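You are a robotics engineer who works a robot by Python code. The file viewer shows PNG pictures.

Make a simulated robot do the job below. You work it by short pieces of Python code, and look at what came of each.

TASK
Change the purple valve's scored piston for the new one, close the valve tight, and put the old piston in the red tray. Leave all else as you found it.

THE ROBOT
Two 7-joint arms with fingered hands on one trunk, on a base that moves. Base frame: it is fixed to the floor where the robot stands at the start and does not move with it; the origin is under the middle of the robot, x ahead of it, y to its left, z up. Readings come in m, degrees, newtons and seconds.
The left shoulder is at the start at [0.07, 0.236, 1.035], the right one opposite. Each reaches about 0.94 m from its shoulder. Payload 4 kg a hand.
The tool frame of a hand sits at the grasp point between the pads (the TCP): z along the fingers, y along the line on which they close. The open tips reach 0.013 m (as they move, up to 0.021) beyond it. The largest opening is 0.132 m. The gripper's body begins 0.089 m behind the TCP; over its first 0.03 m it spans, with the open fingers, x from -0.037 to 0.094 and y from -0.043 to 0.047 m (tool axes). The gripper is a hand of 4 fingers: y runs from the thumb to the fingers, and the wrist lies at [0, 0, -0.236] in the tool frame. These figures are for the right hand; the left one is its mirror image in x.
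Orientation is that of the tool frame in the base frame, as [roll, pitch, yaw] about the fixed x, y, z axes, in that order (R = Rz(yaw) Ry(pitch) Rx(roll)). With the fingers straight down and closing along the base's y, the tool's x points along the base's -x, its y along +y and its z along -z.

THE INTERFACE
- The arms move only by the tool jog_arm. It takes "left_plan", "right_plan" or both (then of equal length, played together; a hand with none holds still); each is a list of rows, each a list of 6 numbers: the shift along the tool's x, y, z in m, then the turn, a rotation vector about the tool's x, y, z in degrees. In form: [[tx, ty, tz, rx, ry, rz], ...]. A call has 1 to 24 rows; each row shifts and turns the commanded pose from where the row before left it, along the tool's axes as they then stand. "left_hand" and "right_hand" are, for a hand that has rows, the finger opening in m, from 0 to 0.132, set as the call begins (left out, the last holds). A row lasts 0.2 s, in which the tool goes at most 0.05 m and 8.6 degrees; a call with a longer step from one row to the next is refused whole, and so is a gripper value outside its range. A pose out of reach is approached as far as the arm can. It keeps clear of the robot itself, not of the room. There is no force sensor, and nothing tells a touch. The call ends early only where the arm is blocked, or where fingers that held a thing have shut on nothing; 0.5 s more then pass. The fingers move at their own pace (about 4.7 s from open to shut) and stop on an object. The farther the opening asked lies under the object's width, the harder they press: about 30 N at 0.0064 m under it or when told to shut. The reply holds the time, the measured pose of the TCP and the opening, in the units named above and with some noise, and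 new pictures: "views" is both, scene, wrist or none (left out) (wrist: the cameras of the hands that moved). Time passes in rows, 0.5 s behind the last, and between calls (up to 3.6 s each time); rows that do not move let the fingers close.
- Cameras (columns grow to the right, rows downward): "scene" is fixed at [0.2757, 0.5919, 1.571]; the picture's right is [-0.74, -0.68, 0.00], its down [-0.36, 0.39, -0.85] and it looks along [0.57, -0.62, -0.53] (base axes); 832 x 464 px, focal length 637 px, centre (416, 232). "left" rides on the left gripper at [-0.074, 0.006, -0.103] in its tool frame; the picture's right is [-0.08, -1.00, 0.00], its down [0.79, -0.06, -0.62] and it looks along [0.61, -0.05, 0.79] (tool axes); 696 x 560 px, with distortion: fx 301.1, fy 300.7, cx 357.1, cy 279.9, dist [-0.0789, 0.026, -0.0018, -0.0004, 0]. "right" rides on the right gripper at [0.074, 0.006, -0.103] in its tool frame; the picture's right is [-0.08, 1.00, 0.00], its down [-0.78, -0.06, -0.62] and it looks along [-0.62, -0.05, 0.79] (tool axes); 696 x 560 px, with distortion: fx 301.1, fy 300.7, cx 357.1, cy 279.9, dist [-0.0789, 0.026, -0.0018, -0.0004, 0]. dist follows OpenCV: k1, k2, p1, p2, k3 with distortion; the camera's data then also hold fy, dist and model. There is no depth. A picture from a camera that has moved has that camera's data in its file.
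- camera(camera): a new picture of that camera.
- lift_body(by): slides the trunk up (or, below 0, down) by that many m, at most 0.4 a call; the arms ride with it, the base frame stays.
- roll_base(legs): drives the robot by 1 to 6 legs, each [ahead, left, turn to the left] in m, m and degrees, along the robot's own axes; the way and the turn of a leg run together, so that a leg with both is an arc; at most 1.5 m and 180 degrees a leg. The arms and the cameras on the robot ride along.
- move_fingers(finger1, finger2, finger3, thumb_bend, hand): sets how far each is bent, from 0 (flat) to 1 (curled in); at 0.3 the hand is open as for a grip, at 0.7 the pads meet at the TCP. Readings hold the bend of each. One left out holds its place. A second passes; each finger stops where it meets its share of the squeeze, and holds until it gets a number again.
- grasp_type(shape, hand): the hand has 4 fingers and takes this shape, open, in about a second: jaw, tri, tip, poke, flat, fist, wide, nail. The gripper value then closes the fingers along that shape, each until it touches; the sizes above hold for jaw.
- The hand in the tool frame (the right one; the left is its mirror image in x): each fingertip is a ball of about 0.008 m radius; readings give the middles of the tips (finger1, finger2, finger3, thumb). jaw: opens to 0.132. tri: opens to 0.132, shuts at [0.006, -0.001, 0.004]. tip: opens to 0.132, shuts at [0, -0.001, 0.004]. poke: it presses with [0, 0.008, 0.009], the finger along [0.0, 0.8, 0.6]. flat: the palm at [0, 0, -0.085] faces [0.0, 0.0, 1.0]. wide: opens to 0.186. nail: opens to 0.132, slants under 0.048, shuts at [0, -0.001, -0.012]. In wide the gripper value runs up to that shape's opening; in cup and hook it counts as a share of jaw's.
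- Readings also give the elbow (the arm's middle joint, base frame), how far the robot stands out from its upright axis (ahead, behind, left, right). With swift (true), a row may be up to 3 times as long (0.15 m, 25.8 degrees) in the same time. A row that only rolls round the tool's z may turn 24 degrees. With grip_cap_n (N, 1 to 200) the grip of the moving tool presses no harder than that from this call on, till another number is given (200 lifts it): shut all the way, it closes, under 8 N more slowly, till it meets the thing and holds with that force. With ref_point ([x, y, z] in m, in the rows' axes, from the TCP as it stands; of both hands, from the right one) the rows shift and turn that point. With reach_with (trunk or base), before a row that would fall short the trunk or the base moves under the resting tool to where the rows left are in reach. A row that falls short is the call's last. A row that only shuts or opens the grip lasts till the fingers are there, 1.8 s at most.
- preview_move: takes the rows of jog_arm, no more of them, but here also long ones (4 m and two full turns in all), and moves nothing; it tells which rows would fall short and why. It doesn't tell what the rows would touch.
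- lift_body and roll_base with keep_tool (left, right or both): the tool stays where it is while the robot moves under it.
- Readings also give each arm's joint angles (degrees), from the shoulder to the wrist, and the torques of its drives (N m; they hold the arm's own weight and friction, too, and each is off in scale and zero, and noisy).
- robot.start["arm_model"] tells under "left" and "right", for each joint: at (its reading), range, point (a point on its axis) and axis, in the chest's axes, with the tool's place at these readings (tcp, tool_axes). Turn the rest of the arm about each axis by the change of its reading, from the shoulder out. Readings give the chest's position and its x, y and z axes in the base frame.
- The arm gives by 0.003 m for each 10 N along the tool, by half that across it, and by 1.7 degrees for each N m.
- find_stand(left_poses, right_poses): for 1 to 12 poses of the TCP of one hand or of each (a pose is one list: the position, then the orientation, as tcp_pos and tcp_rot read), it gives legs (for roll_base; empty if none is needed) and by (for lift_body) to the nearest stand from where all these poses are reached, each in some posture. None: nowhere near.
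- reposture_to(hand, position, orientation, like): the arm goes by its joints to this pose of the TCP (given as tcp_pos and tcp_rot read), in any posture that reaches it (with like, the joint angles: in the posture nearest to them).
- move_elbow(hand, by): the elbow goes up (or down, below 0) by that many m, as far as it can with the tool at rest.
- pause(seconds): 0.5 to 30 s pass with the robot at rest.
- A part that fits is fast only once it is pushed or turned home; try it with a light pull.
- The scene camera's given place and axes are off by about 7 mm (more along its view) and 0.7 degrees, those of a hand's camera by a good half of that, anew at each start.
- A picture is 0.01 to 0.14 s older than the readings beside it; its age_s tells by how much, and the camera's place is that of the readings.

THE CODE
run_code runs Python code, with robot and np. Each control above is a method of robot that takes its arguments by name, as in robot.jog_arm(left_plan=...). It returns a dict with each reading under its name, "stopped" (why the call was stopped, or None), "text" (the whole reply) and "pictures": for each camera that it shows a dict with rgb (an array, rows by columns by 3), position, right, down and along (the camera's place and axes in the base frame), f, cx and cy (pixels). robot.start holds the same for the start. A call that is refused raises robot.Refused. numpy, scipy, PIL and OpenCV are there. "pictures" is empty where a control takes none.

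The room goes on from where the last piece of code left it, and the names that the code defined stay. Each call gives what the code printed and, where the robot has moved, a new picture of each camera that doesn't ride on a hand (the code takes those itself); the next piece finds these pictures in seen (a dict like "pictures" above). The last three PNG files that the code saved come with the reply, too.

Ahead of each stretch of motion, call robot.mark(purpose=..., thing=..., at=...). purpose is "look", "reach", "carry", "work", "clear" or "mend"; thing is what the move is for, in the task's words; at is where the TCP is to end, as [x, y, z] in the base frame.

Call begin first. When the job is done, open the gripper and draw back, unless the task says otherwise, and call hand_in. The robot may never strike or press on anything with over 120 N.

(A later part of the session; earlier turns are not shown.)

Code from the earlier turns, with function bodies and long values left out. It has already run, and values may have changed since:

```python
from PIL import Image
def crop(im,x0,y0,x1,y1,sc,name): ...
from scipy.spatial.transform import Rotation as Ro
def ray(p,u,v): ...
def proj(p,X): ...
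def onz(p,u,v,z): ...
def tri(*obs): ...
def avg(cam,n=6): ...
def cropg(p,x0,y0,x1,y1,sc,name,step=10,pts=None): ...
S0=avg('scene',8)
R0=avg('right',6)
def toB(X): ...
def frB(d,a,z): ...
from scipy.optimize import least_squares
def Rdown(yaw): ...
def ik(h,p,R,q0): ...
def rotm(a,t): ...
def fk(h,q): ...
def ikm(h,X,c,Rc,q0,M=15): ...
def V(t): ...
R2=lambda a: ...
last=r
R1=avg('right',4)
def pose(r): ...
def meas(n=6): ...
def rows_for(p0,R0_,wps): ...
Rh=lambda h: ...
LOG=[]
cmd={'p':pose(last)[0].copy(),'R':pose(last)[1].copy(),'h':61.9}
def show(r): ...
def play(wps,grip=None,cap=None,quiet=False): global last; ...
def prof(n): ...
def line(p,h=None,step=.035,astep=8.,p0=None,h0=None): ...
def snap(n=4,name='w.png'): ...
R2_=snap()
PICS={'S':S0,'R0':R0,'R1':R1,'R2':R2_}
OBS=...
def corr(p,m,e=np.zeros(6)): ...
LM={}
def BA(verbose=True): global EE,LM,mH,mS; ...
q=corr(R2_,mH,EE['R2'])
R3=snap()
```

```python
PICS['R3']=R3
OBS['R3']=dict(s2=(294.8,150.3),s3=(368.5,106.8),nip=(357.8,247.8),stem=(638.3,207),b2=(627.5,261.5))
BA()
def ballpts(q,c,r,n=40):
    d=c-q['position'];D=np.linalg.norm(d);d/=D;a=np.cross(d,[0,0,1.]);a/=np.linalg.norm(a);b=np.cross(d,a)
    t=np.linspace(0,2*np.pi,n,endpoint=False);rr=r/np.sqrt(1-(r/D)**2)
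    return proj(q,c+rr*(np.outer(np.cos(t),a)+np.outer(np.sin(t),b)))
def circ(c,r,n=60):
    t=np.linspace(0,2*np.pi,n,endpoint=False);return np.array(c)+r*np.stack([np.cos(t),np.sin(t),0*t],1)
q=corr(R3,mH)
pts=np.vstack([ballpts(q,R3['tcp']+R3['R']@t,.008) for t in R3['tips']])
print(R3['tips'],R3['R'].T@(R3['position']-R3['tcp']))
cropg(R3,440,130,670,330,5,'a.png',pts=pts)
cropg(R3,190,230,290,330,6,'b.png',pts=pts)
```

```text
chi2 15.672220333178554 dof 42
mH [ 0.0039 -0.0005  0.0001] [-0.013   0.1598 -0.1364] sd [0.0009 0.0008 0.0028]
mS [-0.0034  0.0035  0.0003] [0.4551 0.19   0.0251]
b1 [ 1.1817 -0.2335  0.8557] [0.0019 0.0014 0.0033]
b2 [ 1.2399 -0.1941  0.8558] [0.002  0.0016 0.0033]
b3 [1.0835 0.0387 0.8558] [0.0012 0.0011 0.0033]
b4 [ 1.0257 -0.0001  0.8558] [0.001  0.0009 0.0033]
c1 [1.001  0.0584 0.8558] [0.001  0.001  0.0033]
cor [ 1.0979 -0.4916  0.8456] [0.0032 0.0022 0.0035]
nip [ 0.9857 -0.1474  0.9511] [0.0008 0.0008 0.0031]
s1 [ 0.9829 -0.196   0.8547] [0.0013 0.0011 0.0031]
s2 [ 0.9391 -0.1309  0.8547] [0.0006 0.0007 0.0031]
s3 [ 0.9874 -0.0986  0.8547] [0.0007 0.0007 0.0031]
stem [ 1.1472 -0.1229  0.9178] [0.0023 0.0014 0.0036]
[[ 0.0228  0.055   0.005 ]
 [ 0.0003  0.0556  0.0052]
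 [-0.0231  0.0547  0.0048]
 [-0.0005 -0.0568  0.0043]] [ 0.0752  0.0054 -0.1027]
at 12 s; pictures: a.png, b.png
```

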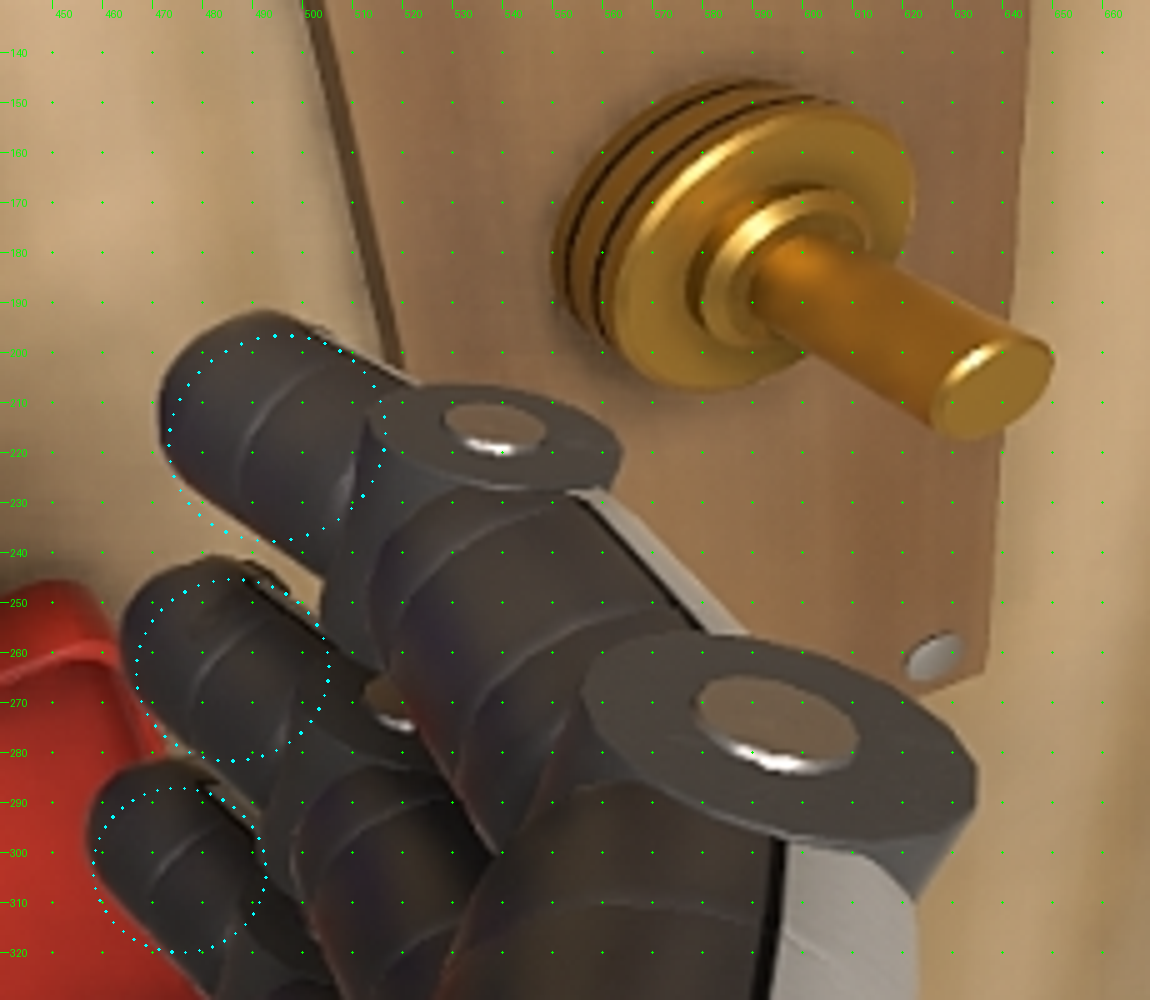

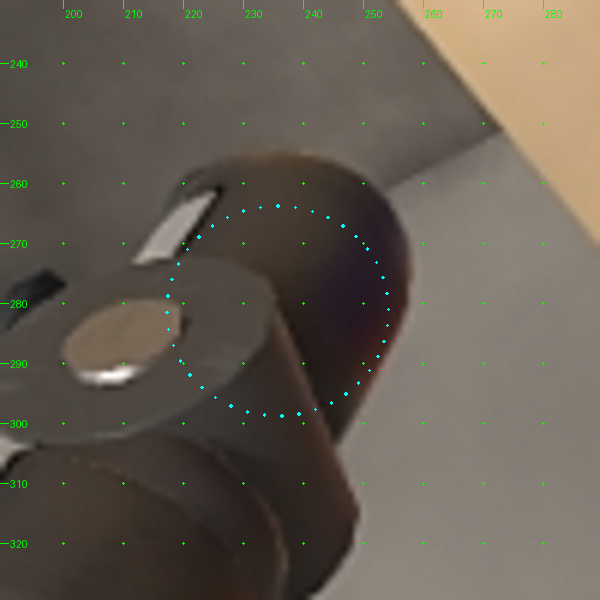

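```python
for k in ['R0','R1','R2','R3']:
    p=PICS[k];print(k,p['R'].T@(p['position']-p['tcp']),p['R'].T@p['along'],p['R'].T@p['right'])
    if 'cmd' in p:
        c=p['cmd'];print('   vs cmd',c['R'].T@(p['position']-c['p']),c['R'].T@p['along'],c['R'].T@p['right'], EE[k][:3],np.degrees(EE[k][3:]))
for r in [robot.start]+[l[1] for l in LOG]:
    c=np.array(r['chest position']);Rc=np.array(r['chest axes']).T
    print(c+Rc@fk('right',np.array(r['right_joint angles']))[0],r['right_tcp_pos'],r['robot x, y, heading'],c)
q=corr(R3,mH,EE['R3'])
ax=LM['nip'][:2];pp=LM['stem'][:2]
pts=np.vstack([proj(q,circ([*ax,.937],.028)),proj(q,circ([*ax,.909],.028)),proj(q,circ([*ax,.854],.027)),proj(q,circ([*ax,.939],.0035,12))])
cropg(R3,270,90,440,320,5,'a.png',pts=pts)
pts=np.vstack([proj(q,circ([*pp,.856],.02)),proj(q,circ([*pp,.870],.02)),proj(q,circ([*pp,.917],.006,20)),proj(q,circ([*pp,.875],.0105,20))])
cropg(R3,540,135,660,225,8,'b.png',pts=pts)
```

```text
R0 [ 0.0736  0.006  -0.1027] [-0.6143 -0.0454  0.7878] [-0.076   0.9971 -0.0017]
R1 [ 0.0741  0.006  -0.1033] [-0.6152 -0.0473  0.7869] [-0.0778  0.997  -0.0008]
   vs cmd [ 0.0741  0.006  -0.1033] [-0.6152 -0.0473  0.7869] [-0.0778  0.997  -0.0008] [ 0.0001 -0.      0.0001] [-0.0062 -0.0042  0.0552]
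R2 [ 0.0733  0.0056 -0.1031] [-0.6152 -0.0477  0.787 ] [-0.0785  0.9969 -0.0008]
   vs cmd [ 0.0736  0.0062 -0.1036] [-0.6112 -0.0494  0.79  ] [-0.0768  0.997   0.0031] [-0.0002  0.0002 -0.0002] [0.0075 0.0173 0.0468]
R3 [ 0.0752  0.0054 -0.1027] [-0.6141 -0.0495  0.7876] [-0.0786  0.997   0.0014]
   vs cmd [ 0.0734  0.0063 -0.1032] [-0.6129 -0.0501  0.7885] [-0.0751  0.9972  0.005 ] [ 0.0001 -0.0002  0.0001] [-0.0062 -0.0166 -0.1031]
[ 0.4907 -0.3     1.0092] [0.4933, -0.301, 1.0092] [-0.0017, -0.0022, 0.1] [ 0.0035 -0.0009  1.0334]
[ 0.9611 -0.1222  1.0628] [0.9646, -0.1191, 1.0601] [0.3257, -0.2119, 61.9] [ 0.3259 -0.2102  1.2168]
[ 0.9845 -0.1509  0.974 ] [0.9869, -0.1495, 0.9724] [0.3257, -0.2119, 61.9] [ 0.3274 -0.2095  1.2149]
at 12 s; pictures: a.png, b.png
```

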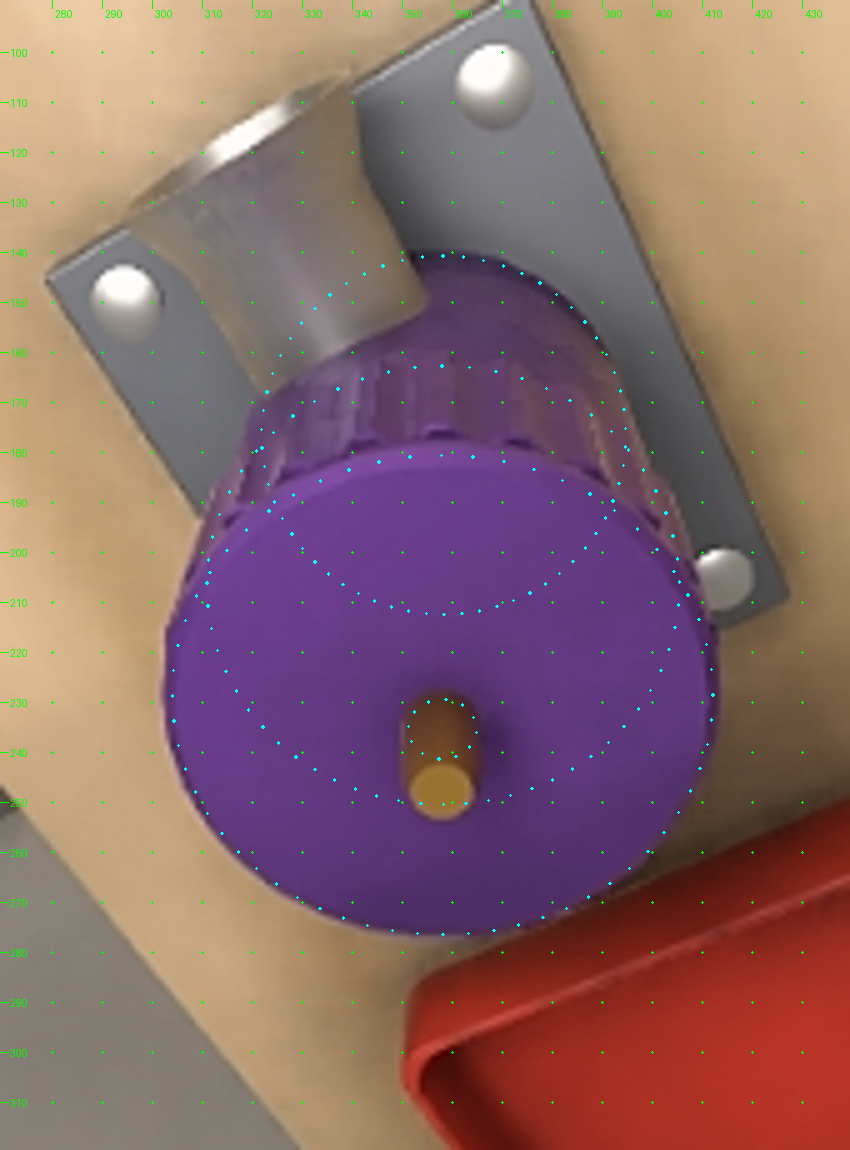

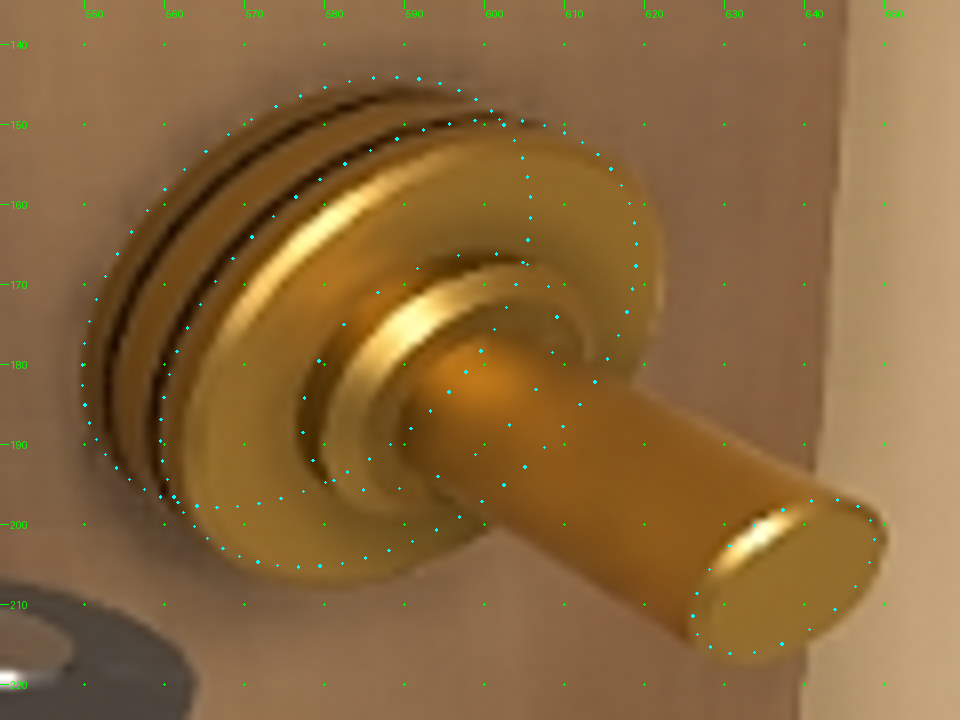

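```python
AX=np.array([.9857,-.1474])
play(line([*AX,.929],-84,step=.015),grip=.072)
play([(cmd['p'],cmd['h'])],grip=0.0)
print(last['right_fingertips'])
R4=snap()
```

```text
t 13.7 stop None pos [0.987, -0.1478, 0.9276] rot [-179.9, 0.0, 95.9] w 0.0682 
 q [1.6, 112.9, -18.7, 110.2, -66.3, 15.7, 165.4] tq [9.77, 18.99, 7.62, -2.56, -0.17, -0.06, 0.06] 
 bend [0.5, 0.5, 0.5, 0.48] elbowB [-0.1367  0.2257  1.3408] cmd [ 0.9857 -0.1474  0.929 ] -84.0 chest z 1.2149
t 16.4 stop None pos [0.987, -0.1482, 0.9272] rot [179.9, 0.1, 96.1] w 0.0457 
 q [1.8, 112.9, -19.0, 110.3, -66.2, 15.6, 165.2] tq [9.96, 20.03, 8.29, -4.08, -0.07, -0.39, 0.04] 
 bend [0.6, 0.54, 0.61, 0.54] elbowB [-0.1367  0.2257  1.3408] cmd [ 0.9857 -0.1474  0.929 ] -84.0 chest z 1.2148
[[0.023, 0.0251, 0.0054], [0.0005, 0.0345, 0.0048], [-0.0234, 0.0235, 0.005], [-0.0004, -0.0353, 0.0025]]
at 16 s; pictures: scene, w.png
```

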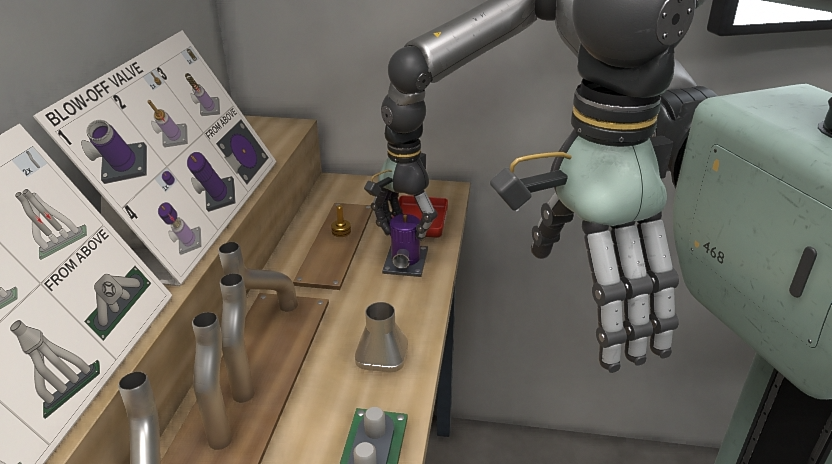

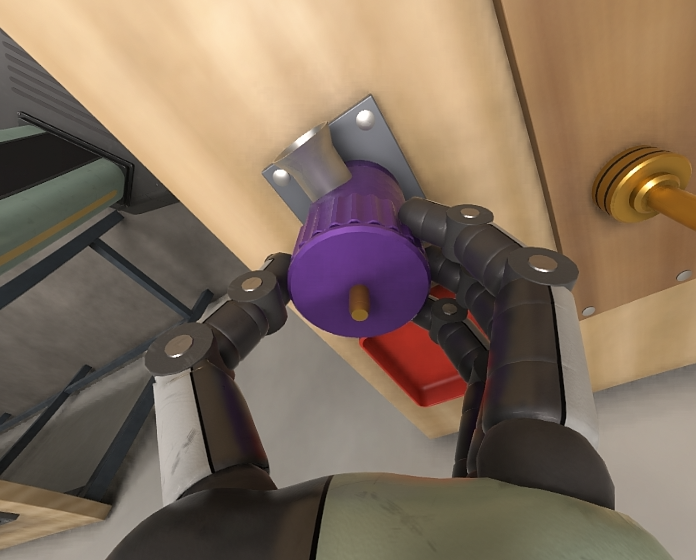

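```python
robot.mark(purpose='work',thing="purple valve's cap (unscrew)",at=[*AX.tolist(),.932])
play(line([*AX,.9297],6,astep=12))
print(last['right_fingertips'])
R5=snap()
def side(ps,box,sc,name):
    x0,y0,x1,y1=box
    Image.fromarray(np.hstack([p['rgb'][y0:y1,x0:x1] for p in ps])).resize((int((x1-x0)*sc*len(ps)),int((y1-y0)*sc)),Image.BICUBIC).save(name)
side([R4,R5],(270,140,450,350),4,'a.png')
def camtcp(p):
    Rc=np.stack([p['right'],p['down'],p['along']],1)
    Rt=Rc@RC_T.T
    return p['position']-Rt@np.array([.0738,.006,-.1031]),Rt
RC_T=Ro.from_matrix(np.mean([PICS[k]['R'].T@np.stack([PICS[k]['right'],PICS[k]['down'],PICS[k]['along']],1) for k in ['R0','R1','R2','R3']],0)).as_matrix()
for p in [R3,R4,R5]:
    a,b=camtcp(p);print(a,Ro.from_matrix(b).as_euler('xyz',degrees=True))
```

```text
t 18.9 stop None pos [0.986, -0.1459, 0.9285] rot [179.9, 0.2, -173.6] w 0.0448 
 q [-5.0, 122.9, -22.5, 112.1, -51.9, 20.3, 79.5] tq [10.65, 20.31, 5.59, -3.64, -1.39, 0.33, -0.04] 
 bend [0.6, 0.54, 0.62, 0.54] elbowB [-0.133   0.2603  1.3898] cmd [ 0.9857 -0.1474  0.9297] 6.0 chest z 1.2149
[[0.023, 0.0251, 0.0054], [0.0005, 0.0345, 0.0048], [-0.0231, 0.0222, 0.0053], [-0.0004, -0.0353, 0.0025]]
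[ 0.9858 -0.1482  0.972 ] [-179.6948   -0.1381  100.1499]
[ 0.9853 -0.1473  0.9274] [-179.9183    0.0272   96.2772]
[ 0.9861 -0.1468  0.9283] [ 179.9681    0.1053 -173.6746]
at 19 s; pictures: scene, w.png, a.png
```

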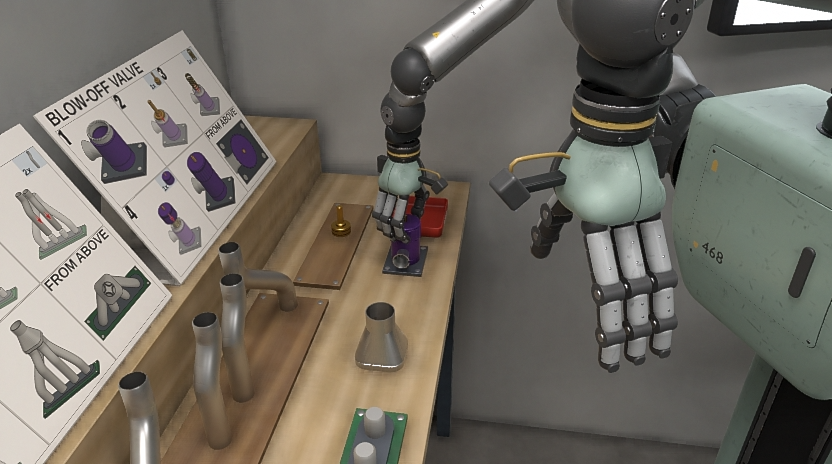

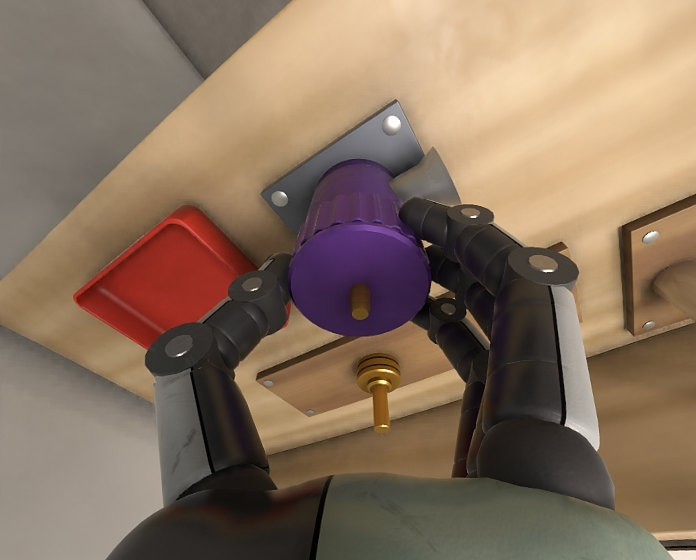

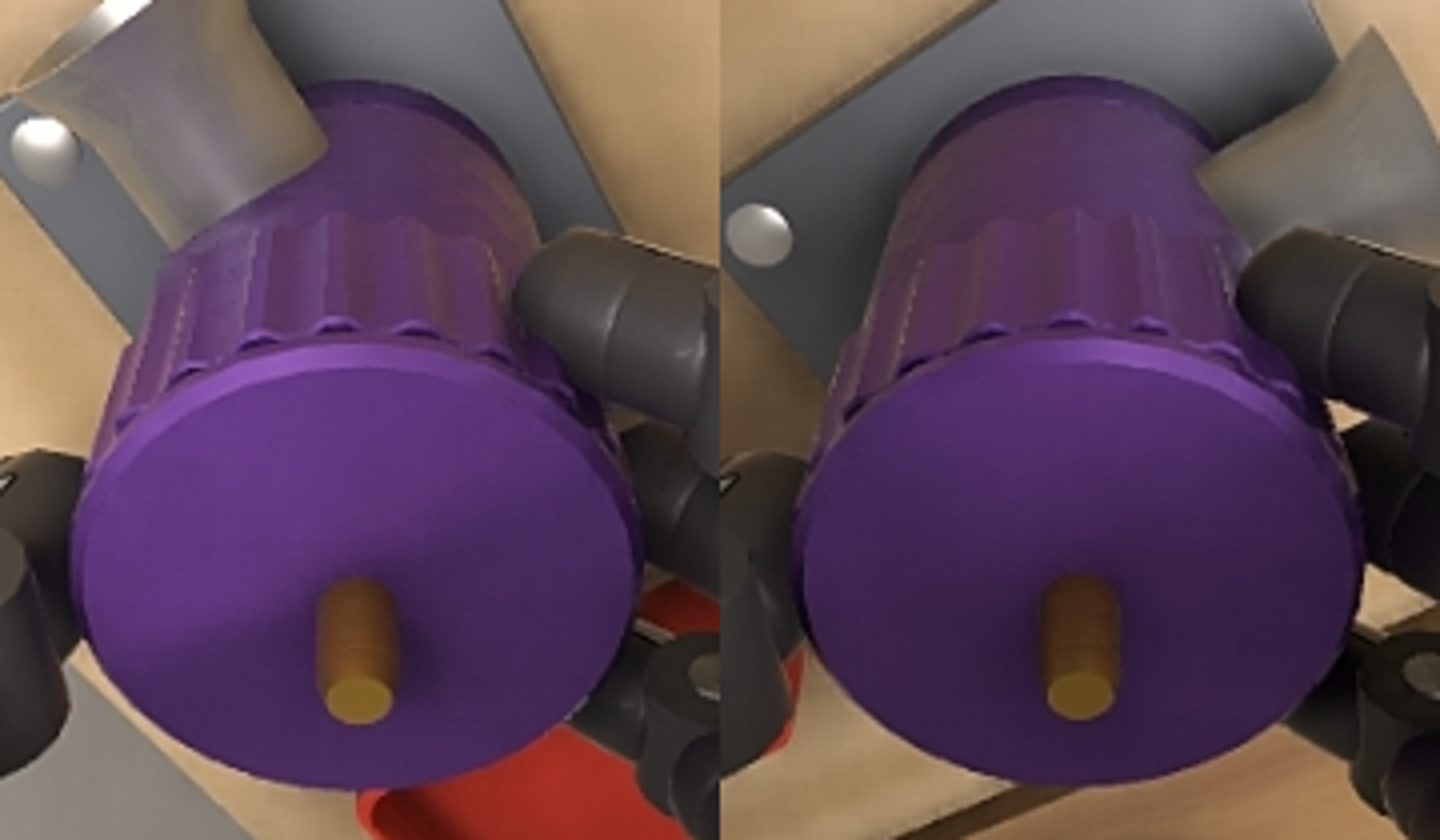

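```python
def rep(p):
    a,b=camtcp(p);print('camtcp',a,Ro.from_matrix(b).as_euler('xyz',degrees=True),'err',a-cmd['p'])
play(line([*AX,.9327],243,astep=20))
R6=snap();rep(R6);print(last['right_fingertips'])
side([R5,R6],(270,140,450,350),4,'a.png')
```

```text
t 22.1 stop None pos [0.9859, -0.1483, 0.929] rot [-179.9, 0.3, 63.2] w 0.0448 
 q [-14.3, 136.6, -29.0, 113.7, -31.0, 25.4, -149.9] tq [14.69, 20.42, 5.35, -7.28, -0.16, -0.75, -0.05] 
 bend [0.6, 0.54, 0.62, 0.54] elbowB [-0.1142  0.3197  1.4436] cmd [ 0.9857 -0.1474  0.9327] 243.0 chest z 1.2146
camtcp [ 0.9846 -0.1474  0.9294] [-179.8672    0.2886   63.1535] err [-0.0011  0.     -0.0033]
[[0.023, 0.0251, 0.0054], [0.0005, 0.0345, 0.0048], [-0.0231, 0.0222, 0.0053], [-0.0004, -0.0353, 0.0025]]
at 22 s; pictures: scene, w.png, a.png
```

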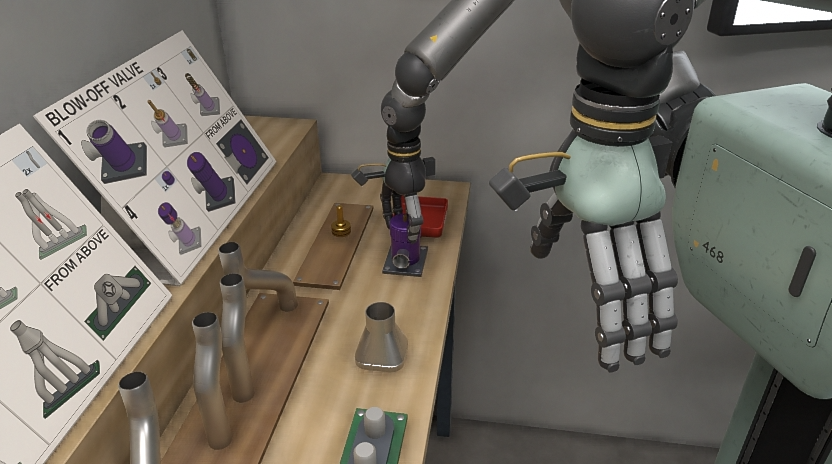

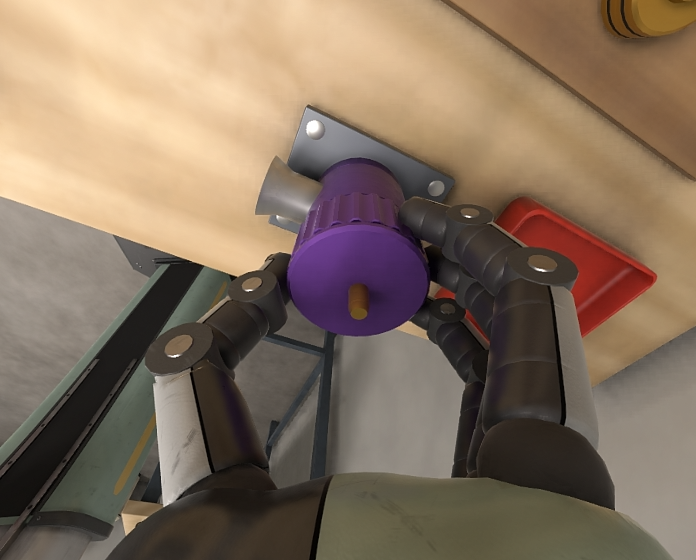

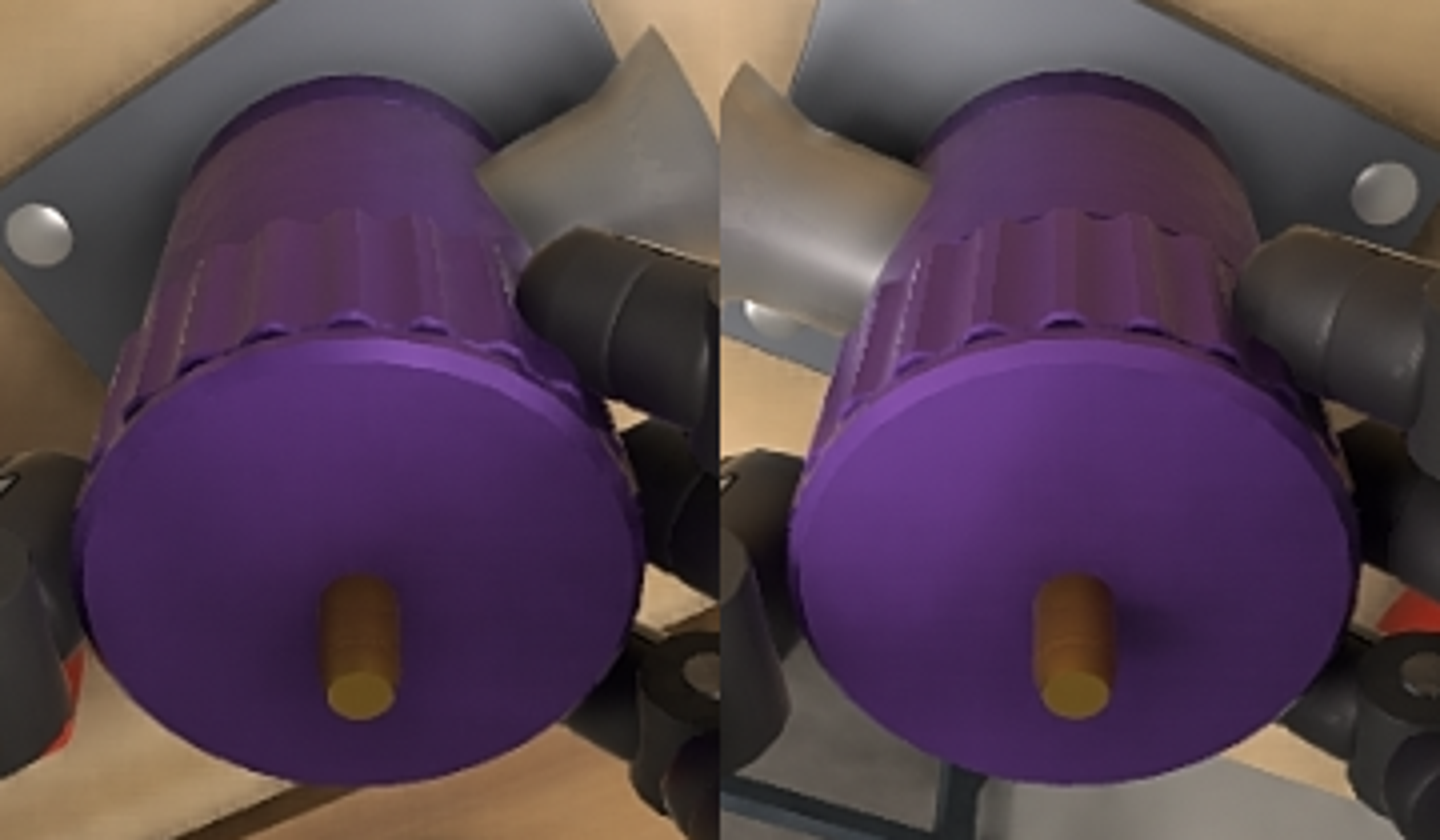

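```python
play([(cmd['p'],cmd['h'])],grip=.072)
play(line([*AX,.931],-80,astep=23.5))
R7=snap();rep(R7)
```

```text
t 24.4 stop None pos [0.9864, -0.1472, 0.9309] rot [-179.9, 0.0, 62.8] w 0.0727 
 q [-13.9, 136.6, -29.1, 113.7, -31.0, 25.4, -149.8] tq [10.82, 15.83, 4.37, -4.36, -0.05, 0.02, 0.07] 
 bend [0.48, 0.48, 0.48, 0.48] elbowB [-0.1166  0.3183  1.444 ] cmd [ 0.9857 -0.1474  0.9327] 243.0 chest z 1.2158
t 28.0 stop None pos [0.9849, -0.1477, 0.9318] rot [-179.9, -0.2, 99.7] w 0.0727 
 q [5.2, 109.8, -18.3, 109.9, -71.1, 14.3, 160.3] tq [8.43, 18.29, 7.98, -2.44, -0.21, 0.13, -0.02] 
 bend [0.48, 0.48, 0.48, 0.48] elbowB [-0.1374  0.2196  1.324 ] cmd [ 0.9857 -0.1474  0.931 ] -80.0 chest z 1.2141
camtcp [ 0.9849 -0.1475  0.9322] [-179.733    -0.1129   99.6658] err [-0.0008 -0.0001  0.0012]
at 28 s; pictures: scene, w.png
```

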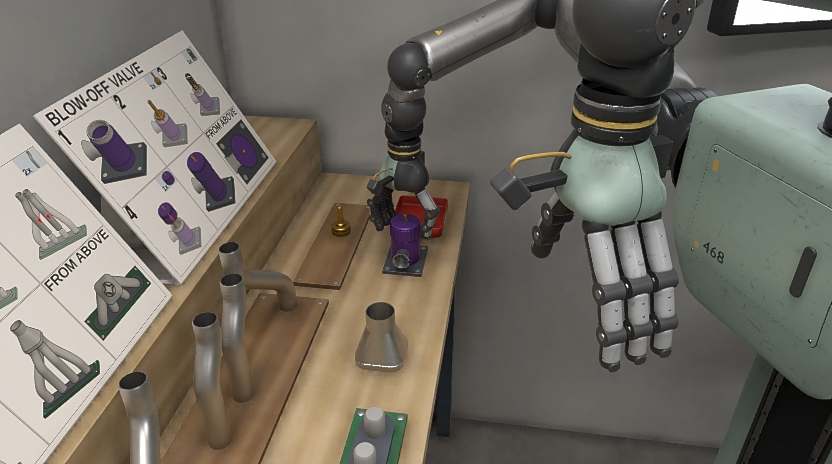

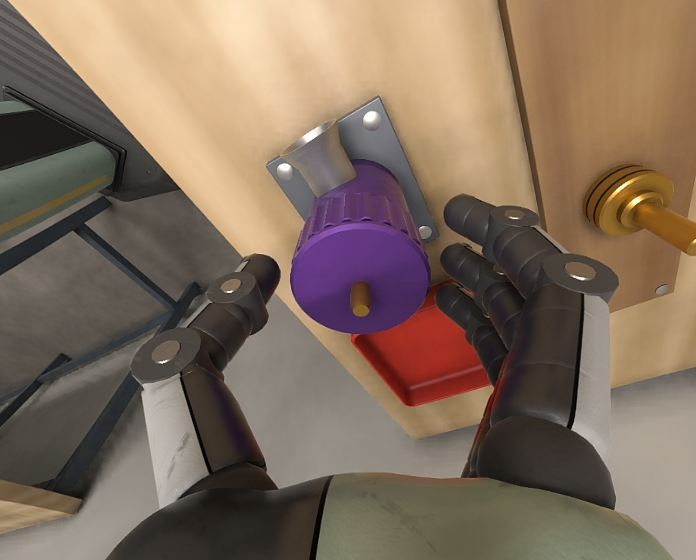

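```python
play([(cmd['p'],cmd['h'])],grip=0.0)
R8=snap(name=None);rep(R8)
play(line([*AX,.9355],60,astep=20))
R9=snap();rep(R9);print(last['right_fingertips'])
side([R8,R9],(270,140,450,350),4,'a.png')
```

```text
t 30.3 stop None pos [0.9863, -0.1467, 0.9309] rot [-179.9, -0.1, 100.1] w 0.0446 
 q [5.1, 109.7, -18.3, 109.8, -71.1, 14.2, 160.0] tq [10.1, 19.21, 8.67, -2.37, 0.05, -0.02, 0.0] 
 bend [0.6, 0.55, 0.6, 0.55] elbowB [-0.1366  0.2178  1.3243] cmd [ 0.9857 -0.1474  0.931 ] -80.0 chest z 1.2141
camtcp [ 0.9855 -0.147   0.9302] [-179.8862   -0.2223  100.0498] err [-0.0002  0.0004 -0.0008]
t 32.7 stop None pos [0.9873, -0.1458, 0.9321] rot [-180.0, 0.1, -119.7] w 0.0444 
 q [-5.5, 124.8, -23.1, 112.6, -50.0, 21.2, 26.4] tq [11.71, 20.75, 6.66, -4.35, -1.51, 0.45, 0.04] 
 bend [0.6, 0.55, 0.6, 0.55] elbowB [-0.1306  0.2616  1.4027] cmd [ 0.9857 -0.1474  0.9355] 60.0 chest z 1.2151
camtcp [ 0.9859 -0.1467  0.9322] [-179.8765    0.1041 -119.5859] err [ 0.0002  0.0007 -0.0033]
[[0.0228, 0.0246, 0.0056], [0.0005, 0.0332, 0.0052], [-0.0228, 0.0239, 0.0054], [-0.0004, -0.0338, 0.0032]]
at 33 s; pictures: scene, w.png, a.png
```

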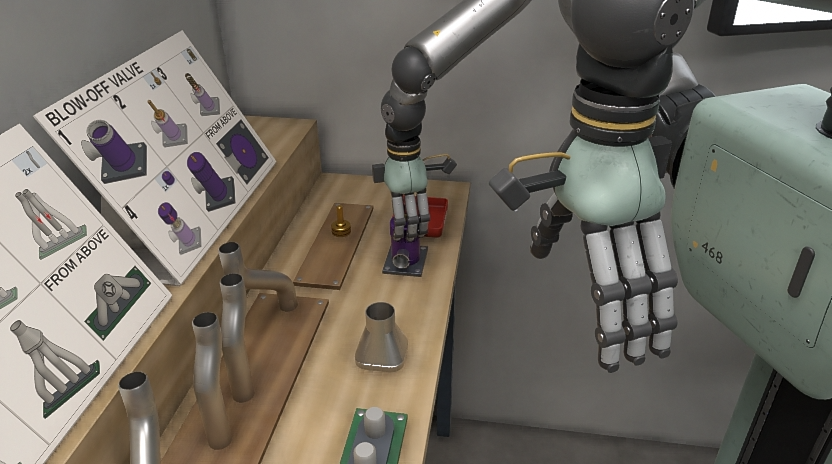

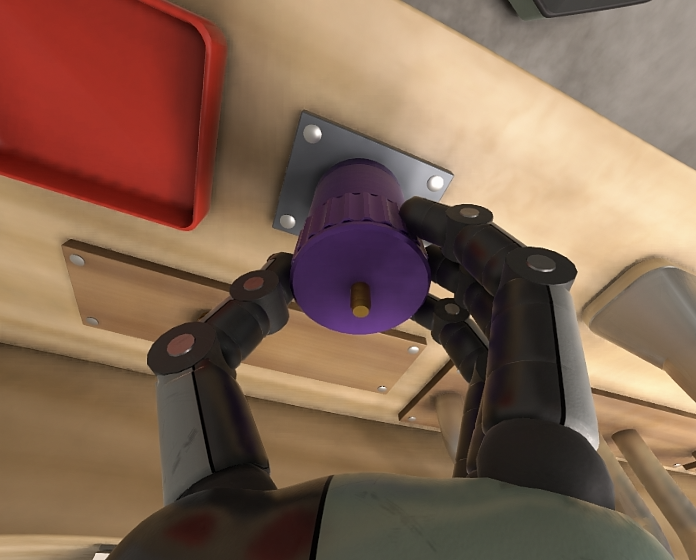

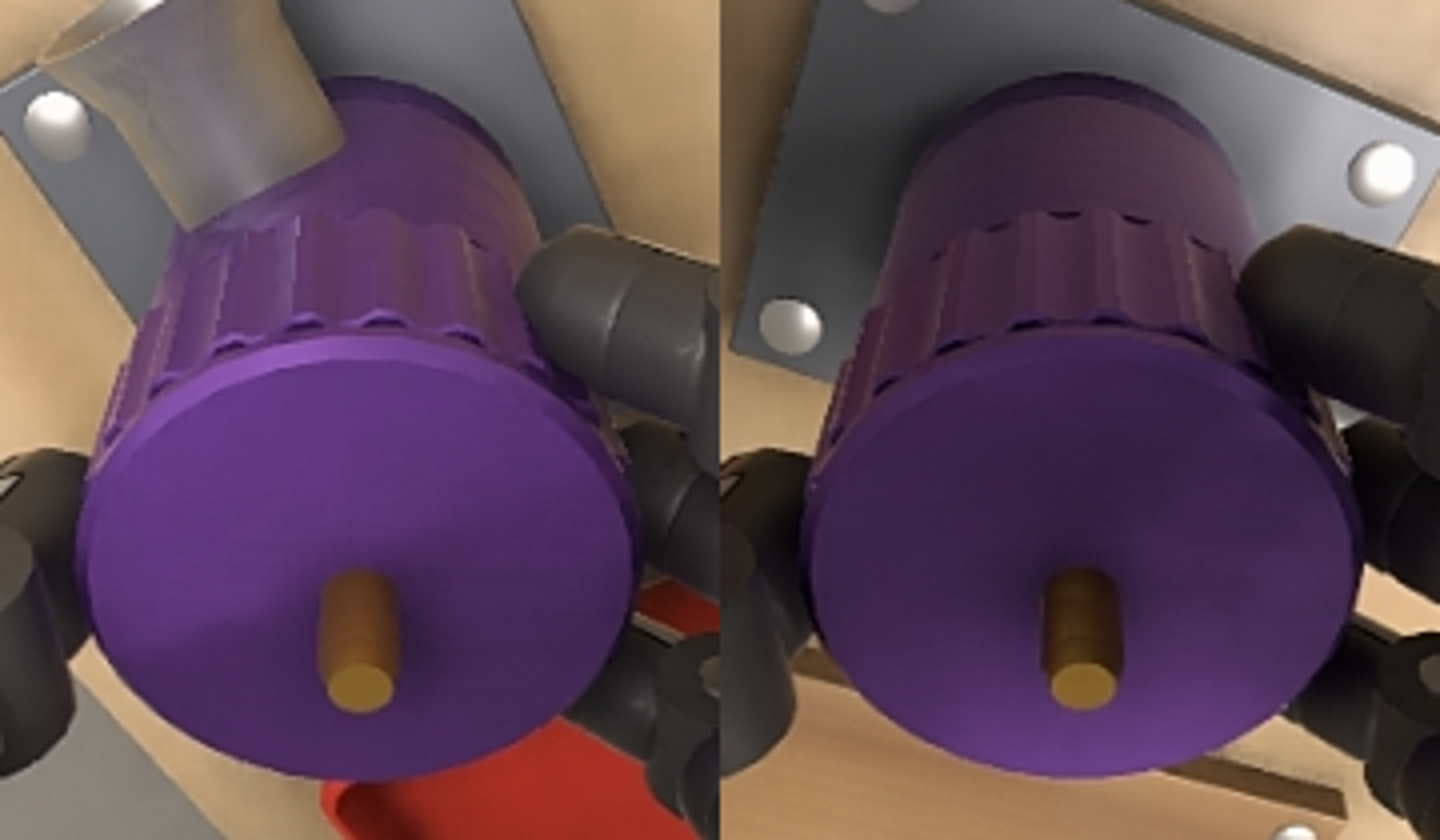

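```python
play(line([*AX,.937],240,astep=20))
R10=snap();rep(R10);print(last['right_fingertips'])
side([R9,R10],(270,140,450,350),4,'a.png')
```

```text
t 35.4 stop None pos [0.9864, -0.1483, 0.9315] rot [-179.9, 0.0, 59.8] w 0.0437 
 q [-11.3, 133.9, -27.8, 113.7, -35.9, 24.8, -148.4] tq [14.81, 20.85, 5.89, -6.92, -0.73, -0.33, -0.01] 
 bend [0.6, 0.55, 0.61, 0.55] elbowB [-0.1223  0.307   1.4306] cmd [ 0.9857 -0.1474  0.937 ] 240.0 chest z 1.2151
camtcp [ 0.9869 -0.1473  0.9326] [-179.8766    0.0083   59.867 ] err [ 0.0012  0.0001 -0.0044]
[[0.0228, 0.0246, 0.0056], [-0.0002, 0.0328, 0.0057], [-0.0228, 0.0239, 0.0054], [-0.0004, -0.0338, 0.0032]]
at 35 s; pictures: scene, w.png, a.png
```

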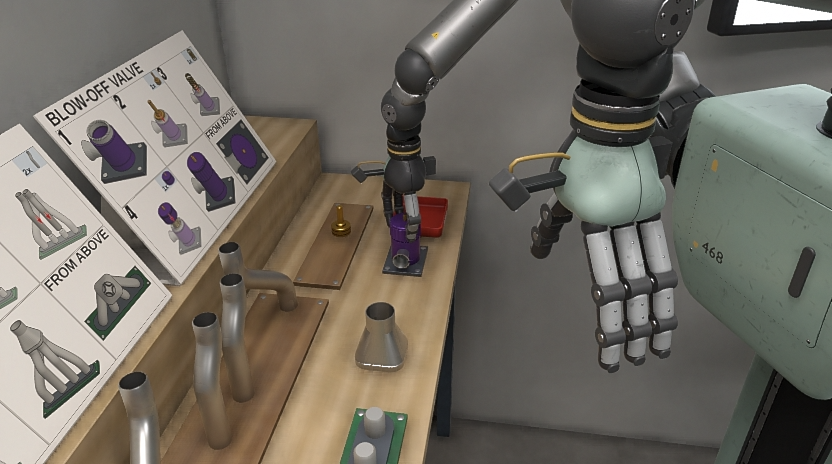

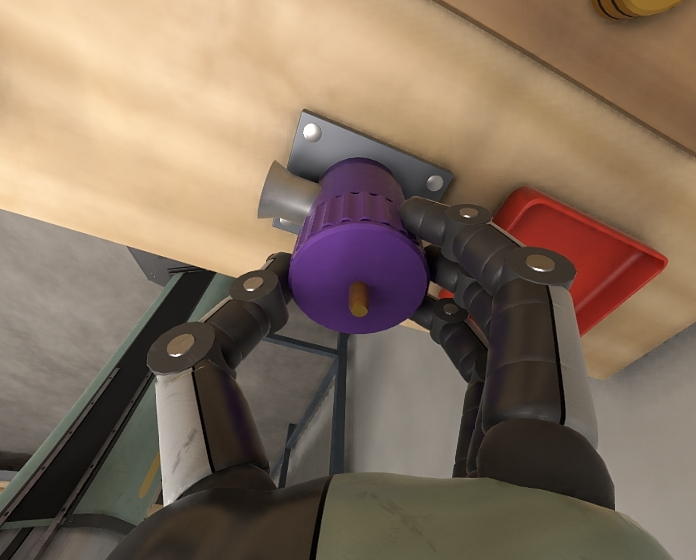

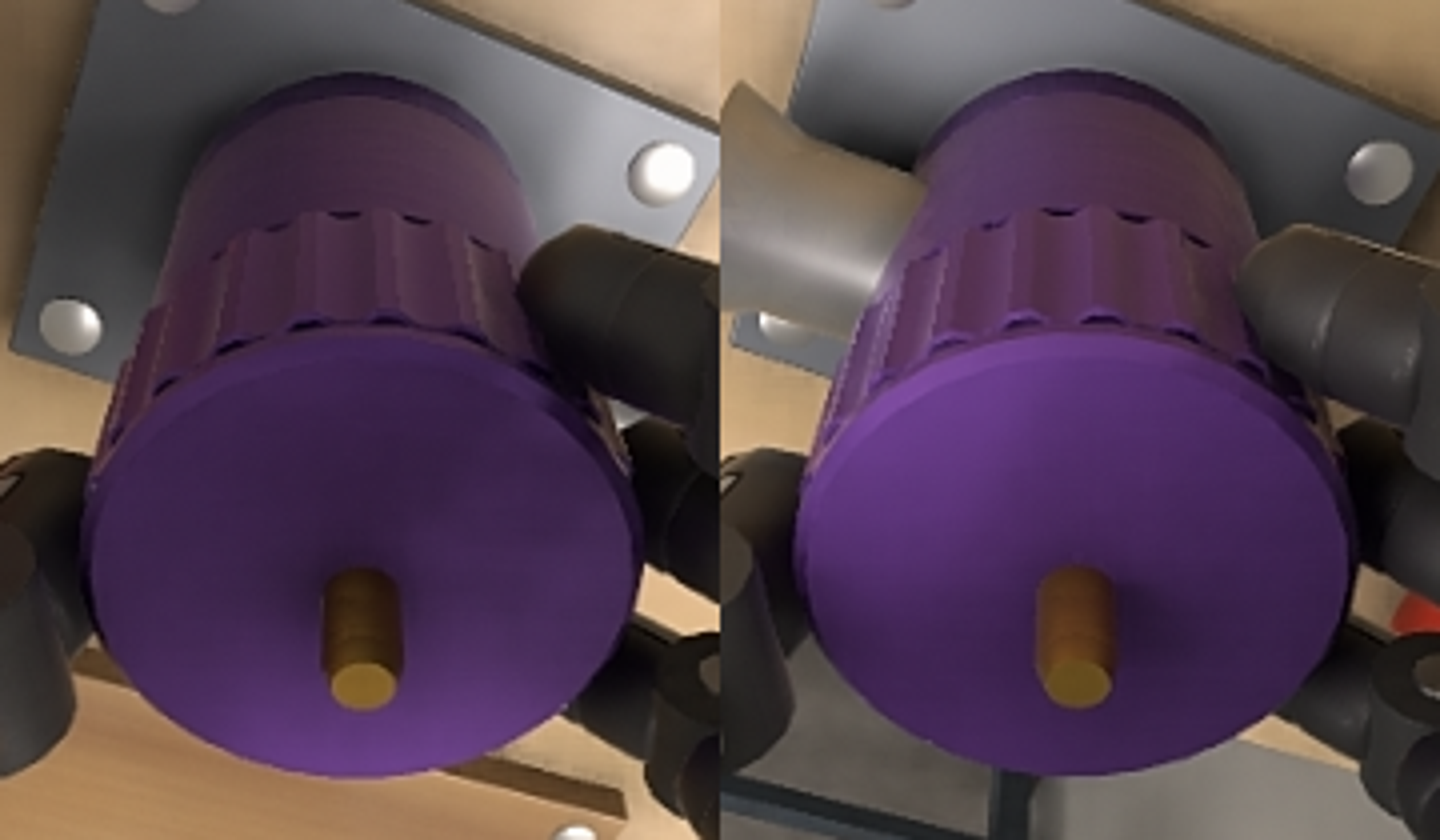

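```python
play([(np.array([*AX,.9345]),cmd['h'])],grip=.072,quiet=True)
print(last['right_width'],last['right_fingertips'])
if last['right_width']<.066: play([(cmd['p'],cmd['h'])],grip=.072)
play(line([*AX,.932],-80,astep=23.5),quiet=True)
play([(cmd['p'],cmd['h'])],grip=0.0)
R11=snap(name=None);rep(R11)
play(line([*AX,.937],35,astep=20))
R12=snap();rep(R12);print(last['right_fingertips'])
side([R11,R12],(270,140,450,350),4,'a.png')
```

```text
0.0475 [[0.0229, 0.0275, 0.0055], [-0.0001, 0.0349, 0.0053], [-0.023, 0.0252, 0.0052], [-0.0001, -0.0374, 0.0038]]
t 36.9 stop None pos [0.9855, -0.1493, 0.934] rot [-179.8, 0.0, 60.0] w 0.0734 
 q [-11.2, 133.9, -27.9, 113.5, -35.9, 25.1, -148.7] tq [10.46, 16.8, 4.51, -4.17, -0.18, 0.09, -0.01] 
 bend [0.48, 0.47, 0.49, 0.48] elbowB [-0.122   0.3043  1.4365] cmd [ 0.9857 -0.1474  0.9345] 240.0 chest z 1.2157
t 43.0 stop None pos [0.9881, -0.1473, 0.9309] rot [179.8, -0.3, 99.7] w 0.0449 
 q [5.0, 110.5, -19.2, 110.0, -69.6, 14.4, 160.4] tq [9.88, 19.14, 8.02, -2.52, -0.32, 0.19, -0.03] 
 bend [0.6, 0.55, 0.61, 0.54] elbowB [-0.1392  0.2204  1.3281] cmd [ 0.9857 -0.1474  0.932 ] -80.0 chest z 1.2159
camtcp [ 0.9869 -0.1467  0.9315] [179.8306  -0.2877  99.7818] err [ 0.0012  0.0007 -0.0005]
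t 45.0 stop None pos [0.9869, -0.1454, 0.9321] rot [179.7, -0.1, -144.7] w 0.0447 
 q [-4.5, 122.8, -22.2, 111.9, -52.7, 21.0, 50.2] tq [11.59, 22.19, 7.01, -5.31, -1.74, 0.21, -0.02] 
 bend [0.59, 0.55, 0.61, 0.54] elbowB [-0.1307  0.2581  1.3864] cmd [ 0.9857 -0.1474  0.937 ] 35.0 chest z 1.2149
camtcp [ 0.9855 -0.1453  0.9315] [ 179.6762   -0.3233 -144.5373] err [-0.0002  0.0021 -0.0055]
[[0.0232, 0.0247, 0.0054], [0.0001, 0.0335, 0.0041], [-0.0223, 0.0231, 0.0049], [0.0002, -0.036, 0.0029]]
at 45 s; pictures: scene, w.png, a.png
```

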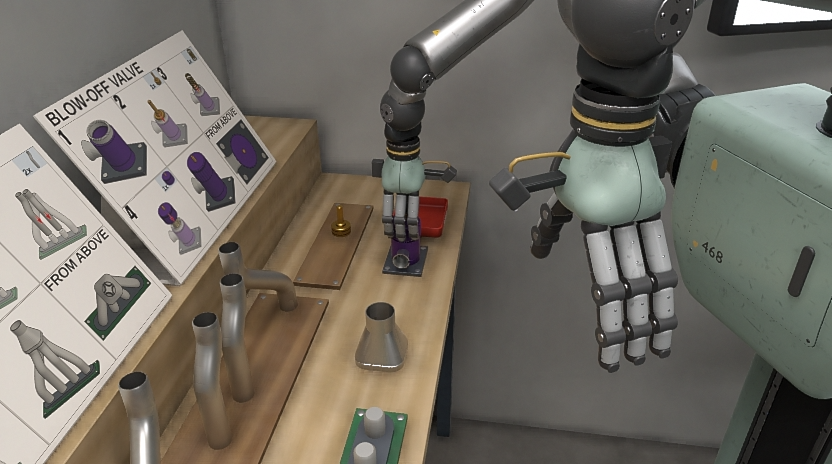

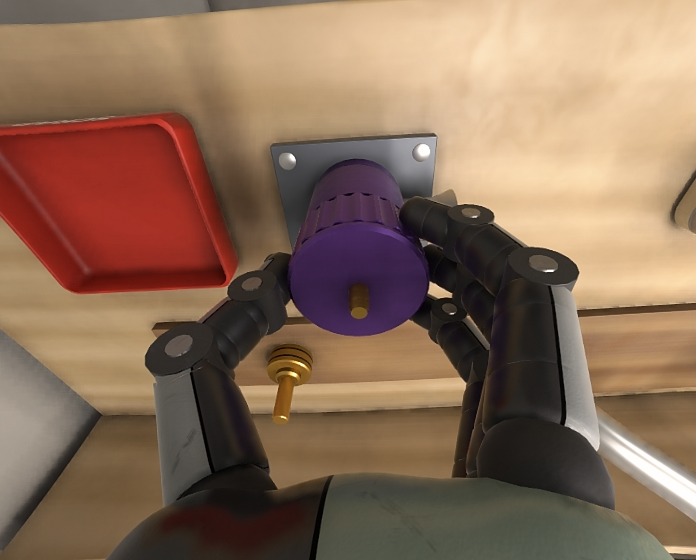

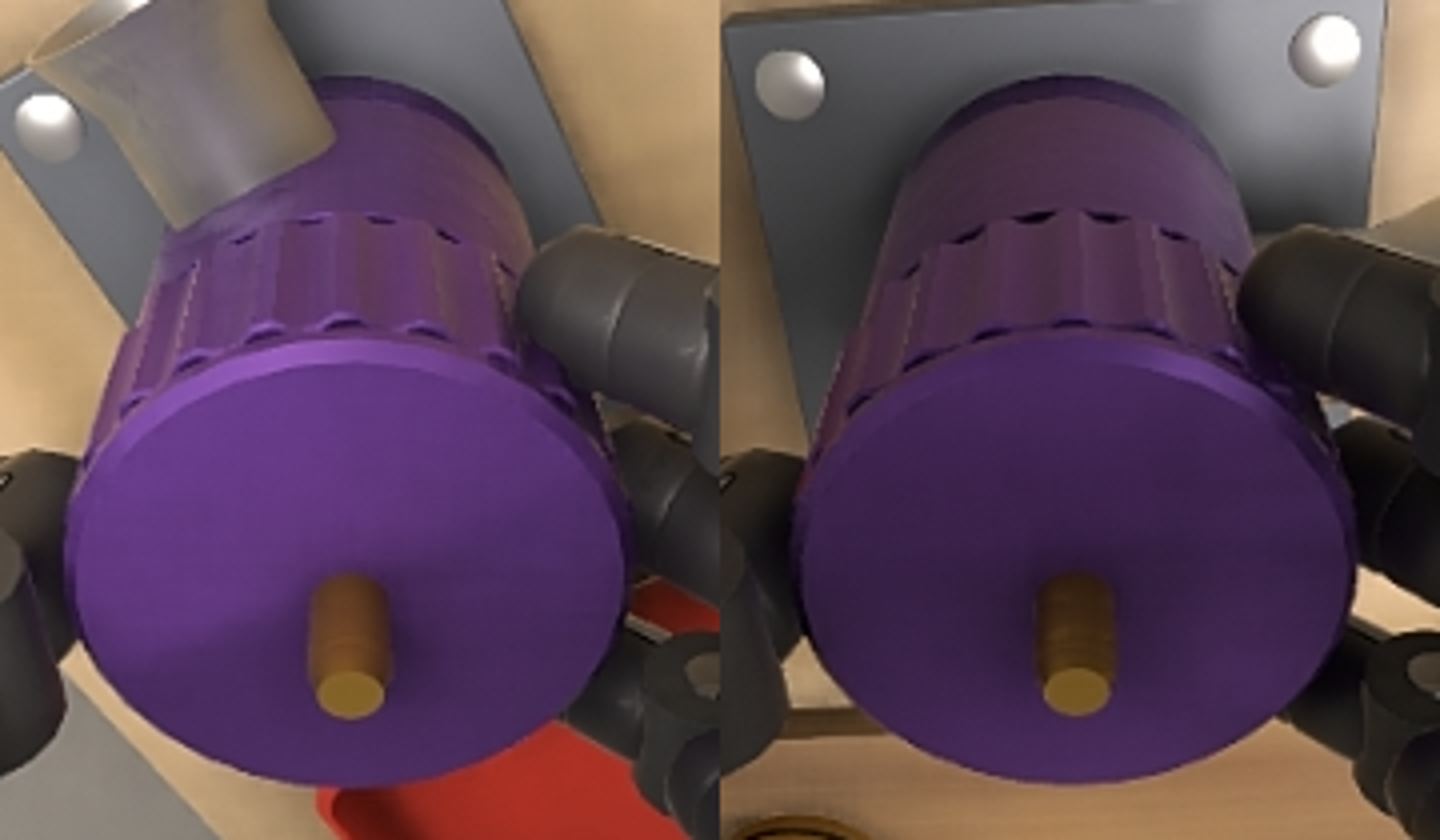

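```python
play(line([*AX,.938],240,astep=20))
R13=snap();rep(R13);print(last['right_fingertips'])
side([R12,R13],(270,140,450,350),4,'a.png')
```

```text
t 48.0 stop None pos [0.9855, -0.148, 0.933] rot [-179.8, 0.2, 60.3] w 0.0442 
 q [-12.3, 135.4, -28.6, 113.7, -33.5, 25.5, -148.2] tq [15.13, 20.76, 5.62, -7.54, -0.52, -0.25, -0.06] 
 bend [0.6, 0.55, 0.61, 0.54] elbowB [-0.1208  0.3133  1.4404] cmd [ 0.9857 -0.1474  0.938 ] 240.0 chest z 1.2137
camtcp [ 0.9855 -0.1469  0.9337] [-179.8021    0.1455   60.3464] err [-0.0002  0.0005 -0.0043]
[[0.0232, 0.0247, 0.0054], [-0.0003, 0.0322, 0.0044], [-0.0223, 0.0231, 0.0049], [-0.0001, -0.0365, 0.0033]]
at 48 s; pictures: scene, w.png, a.png
```

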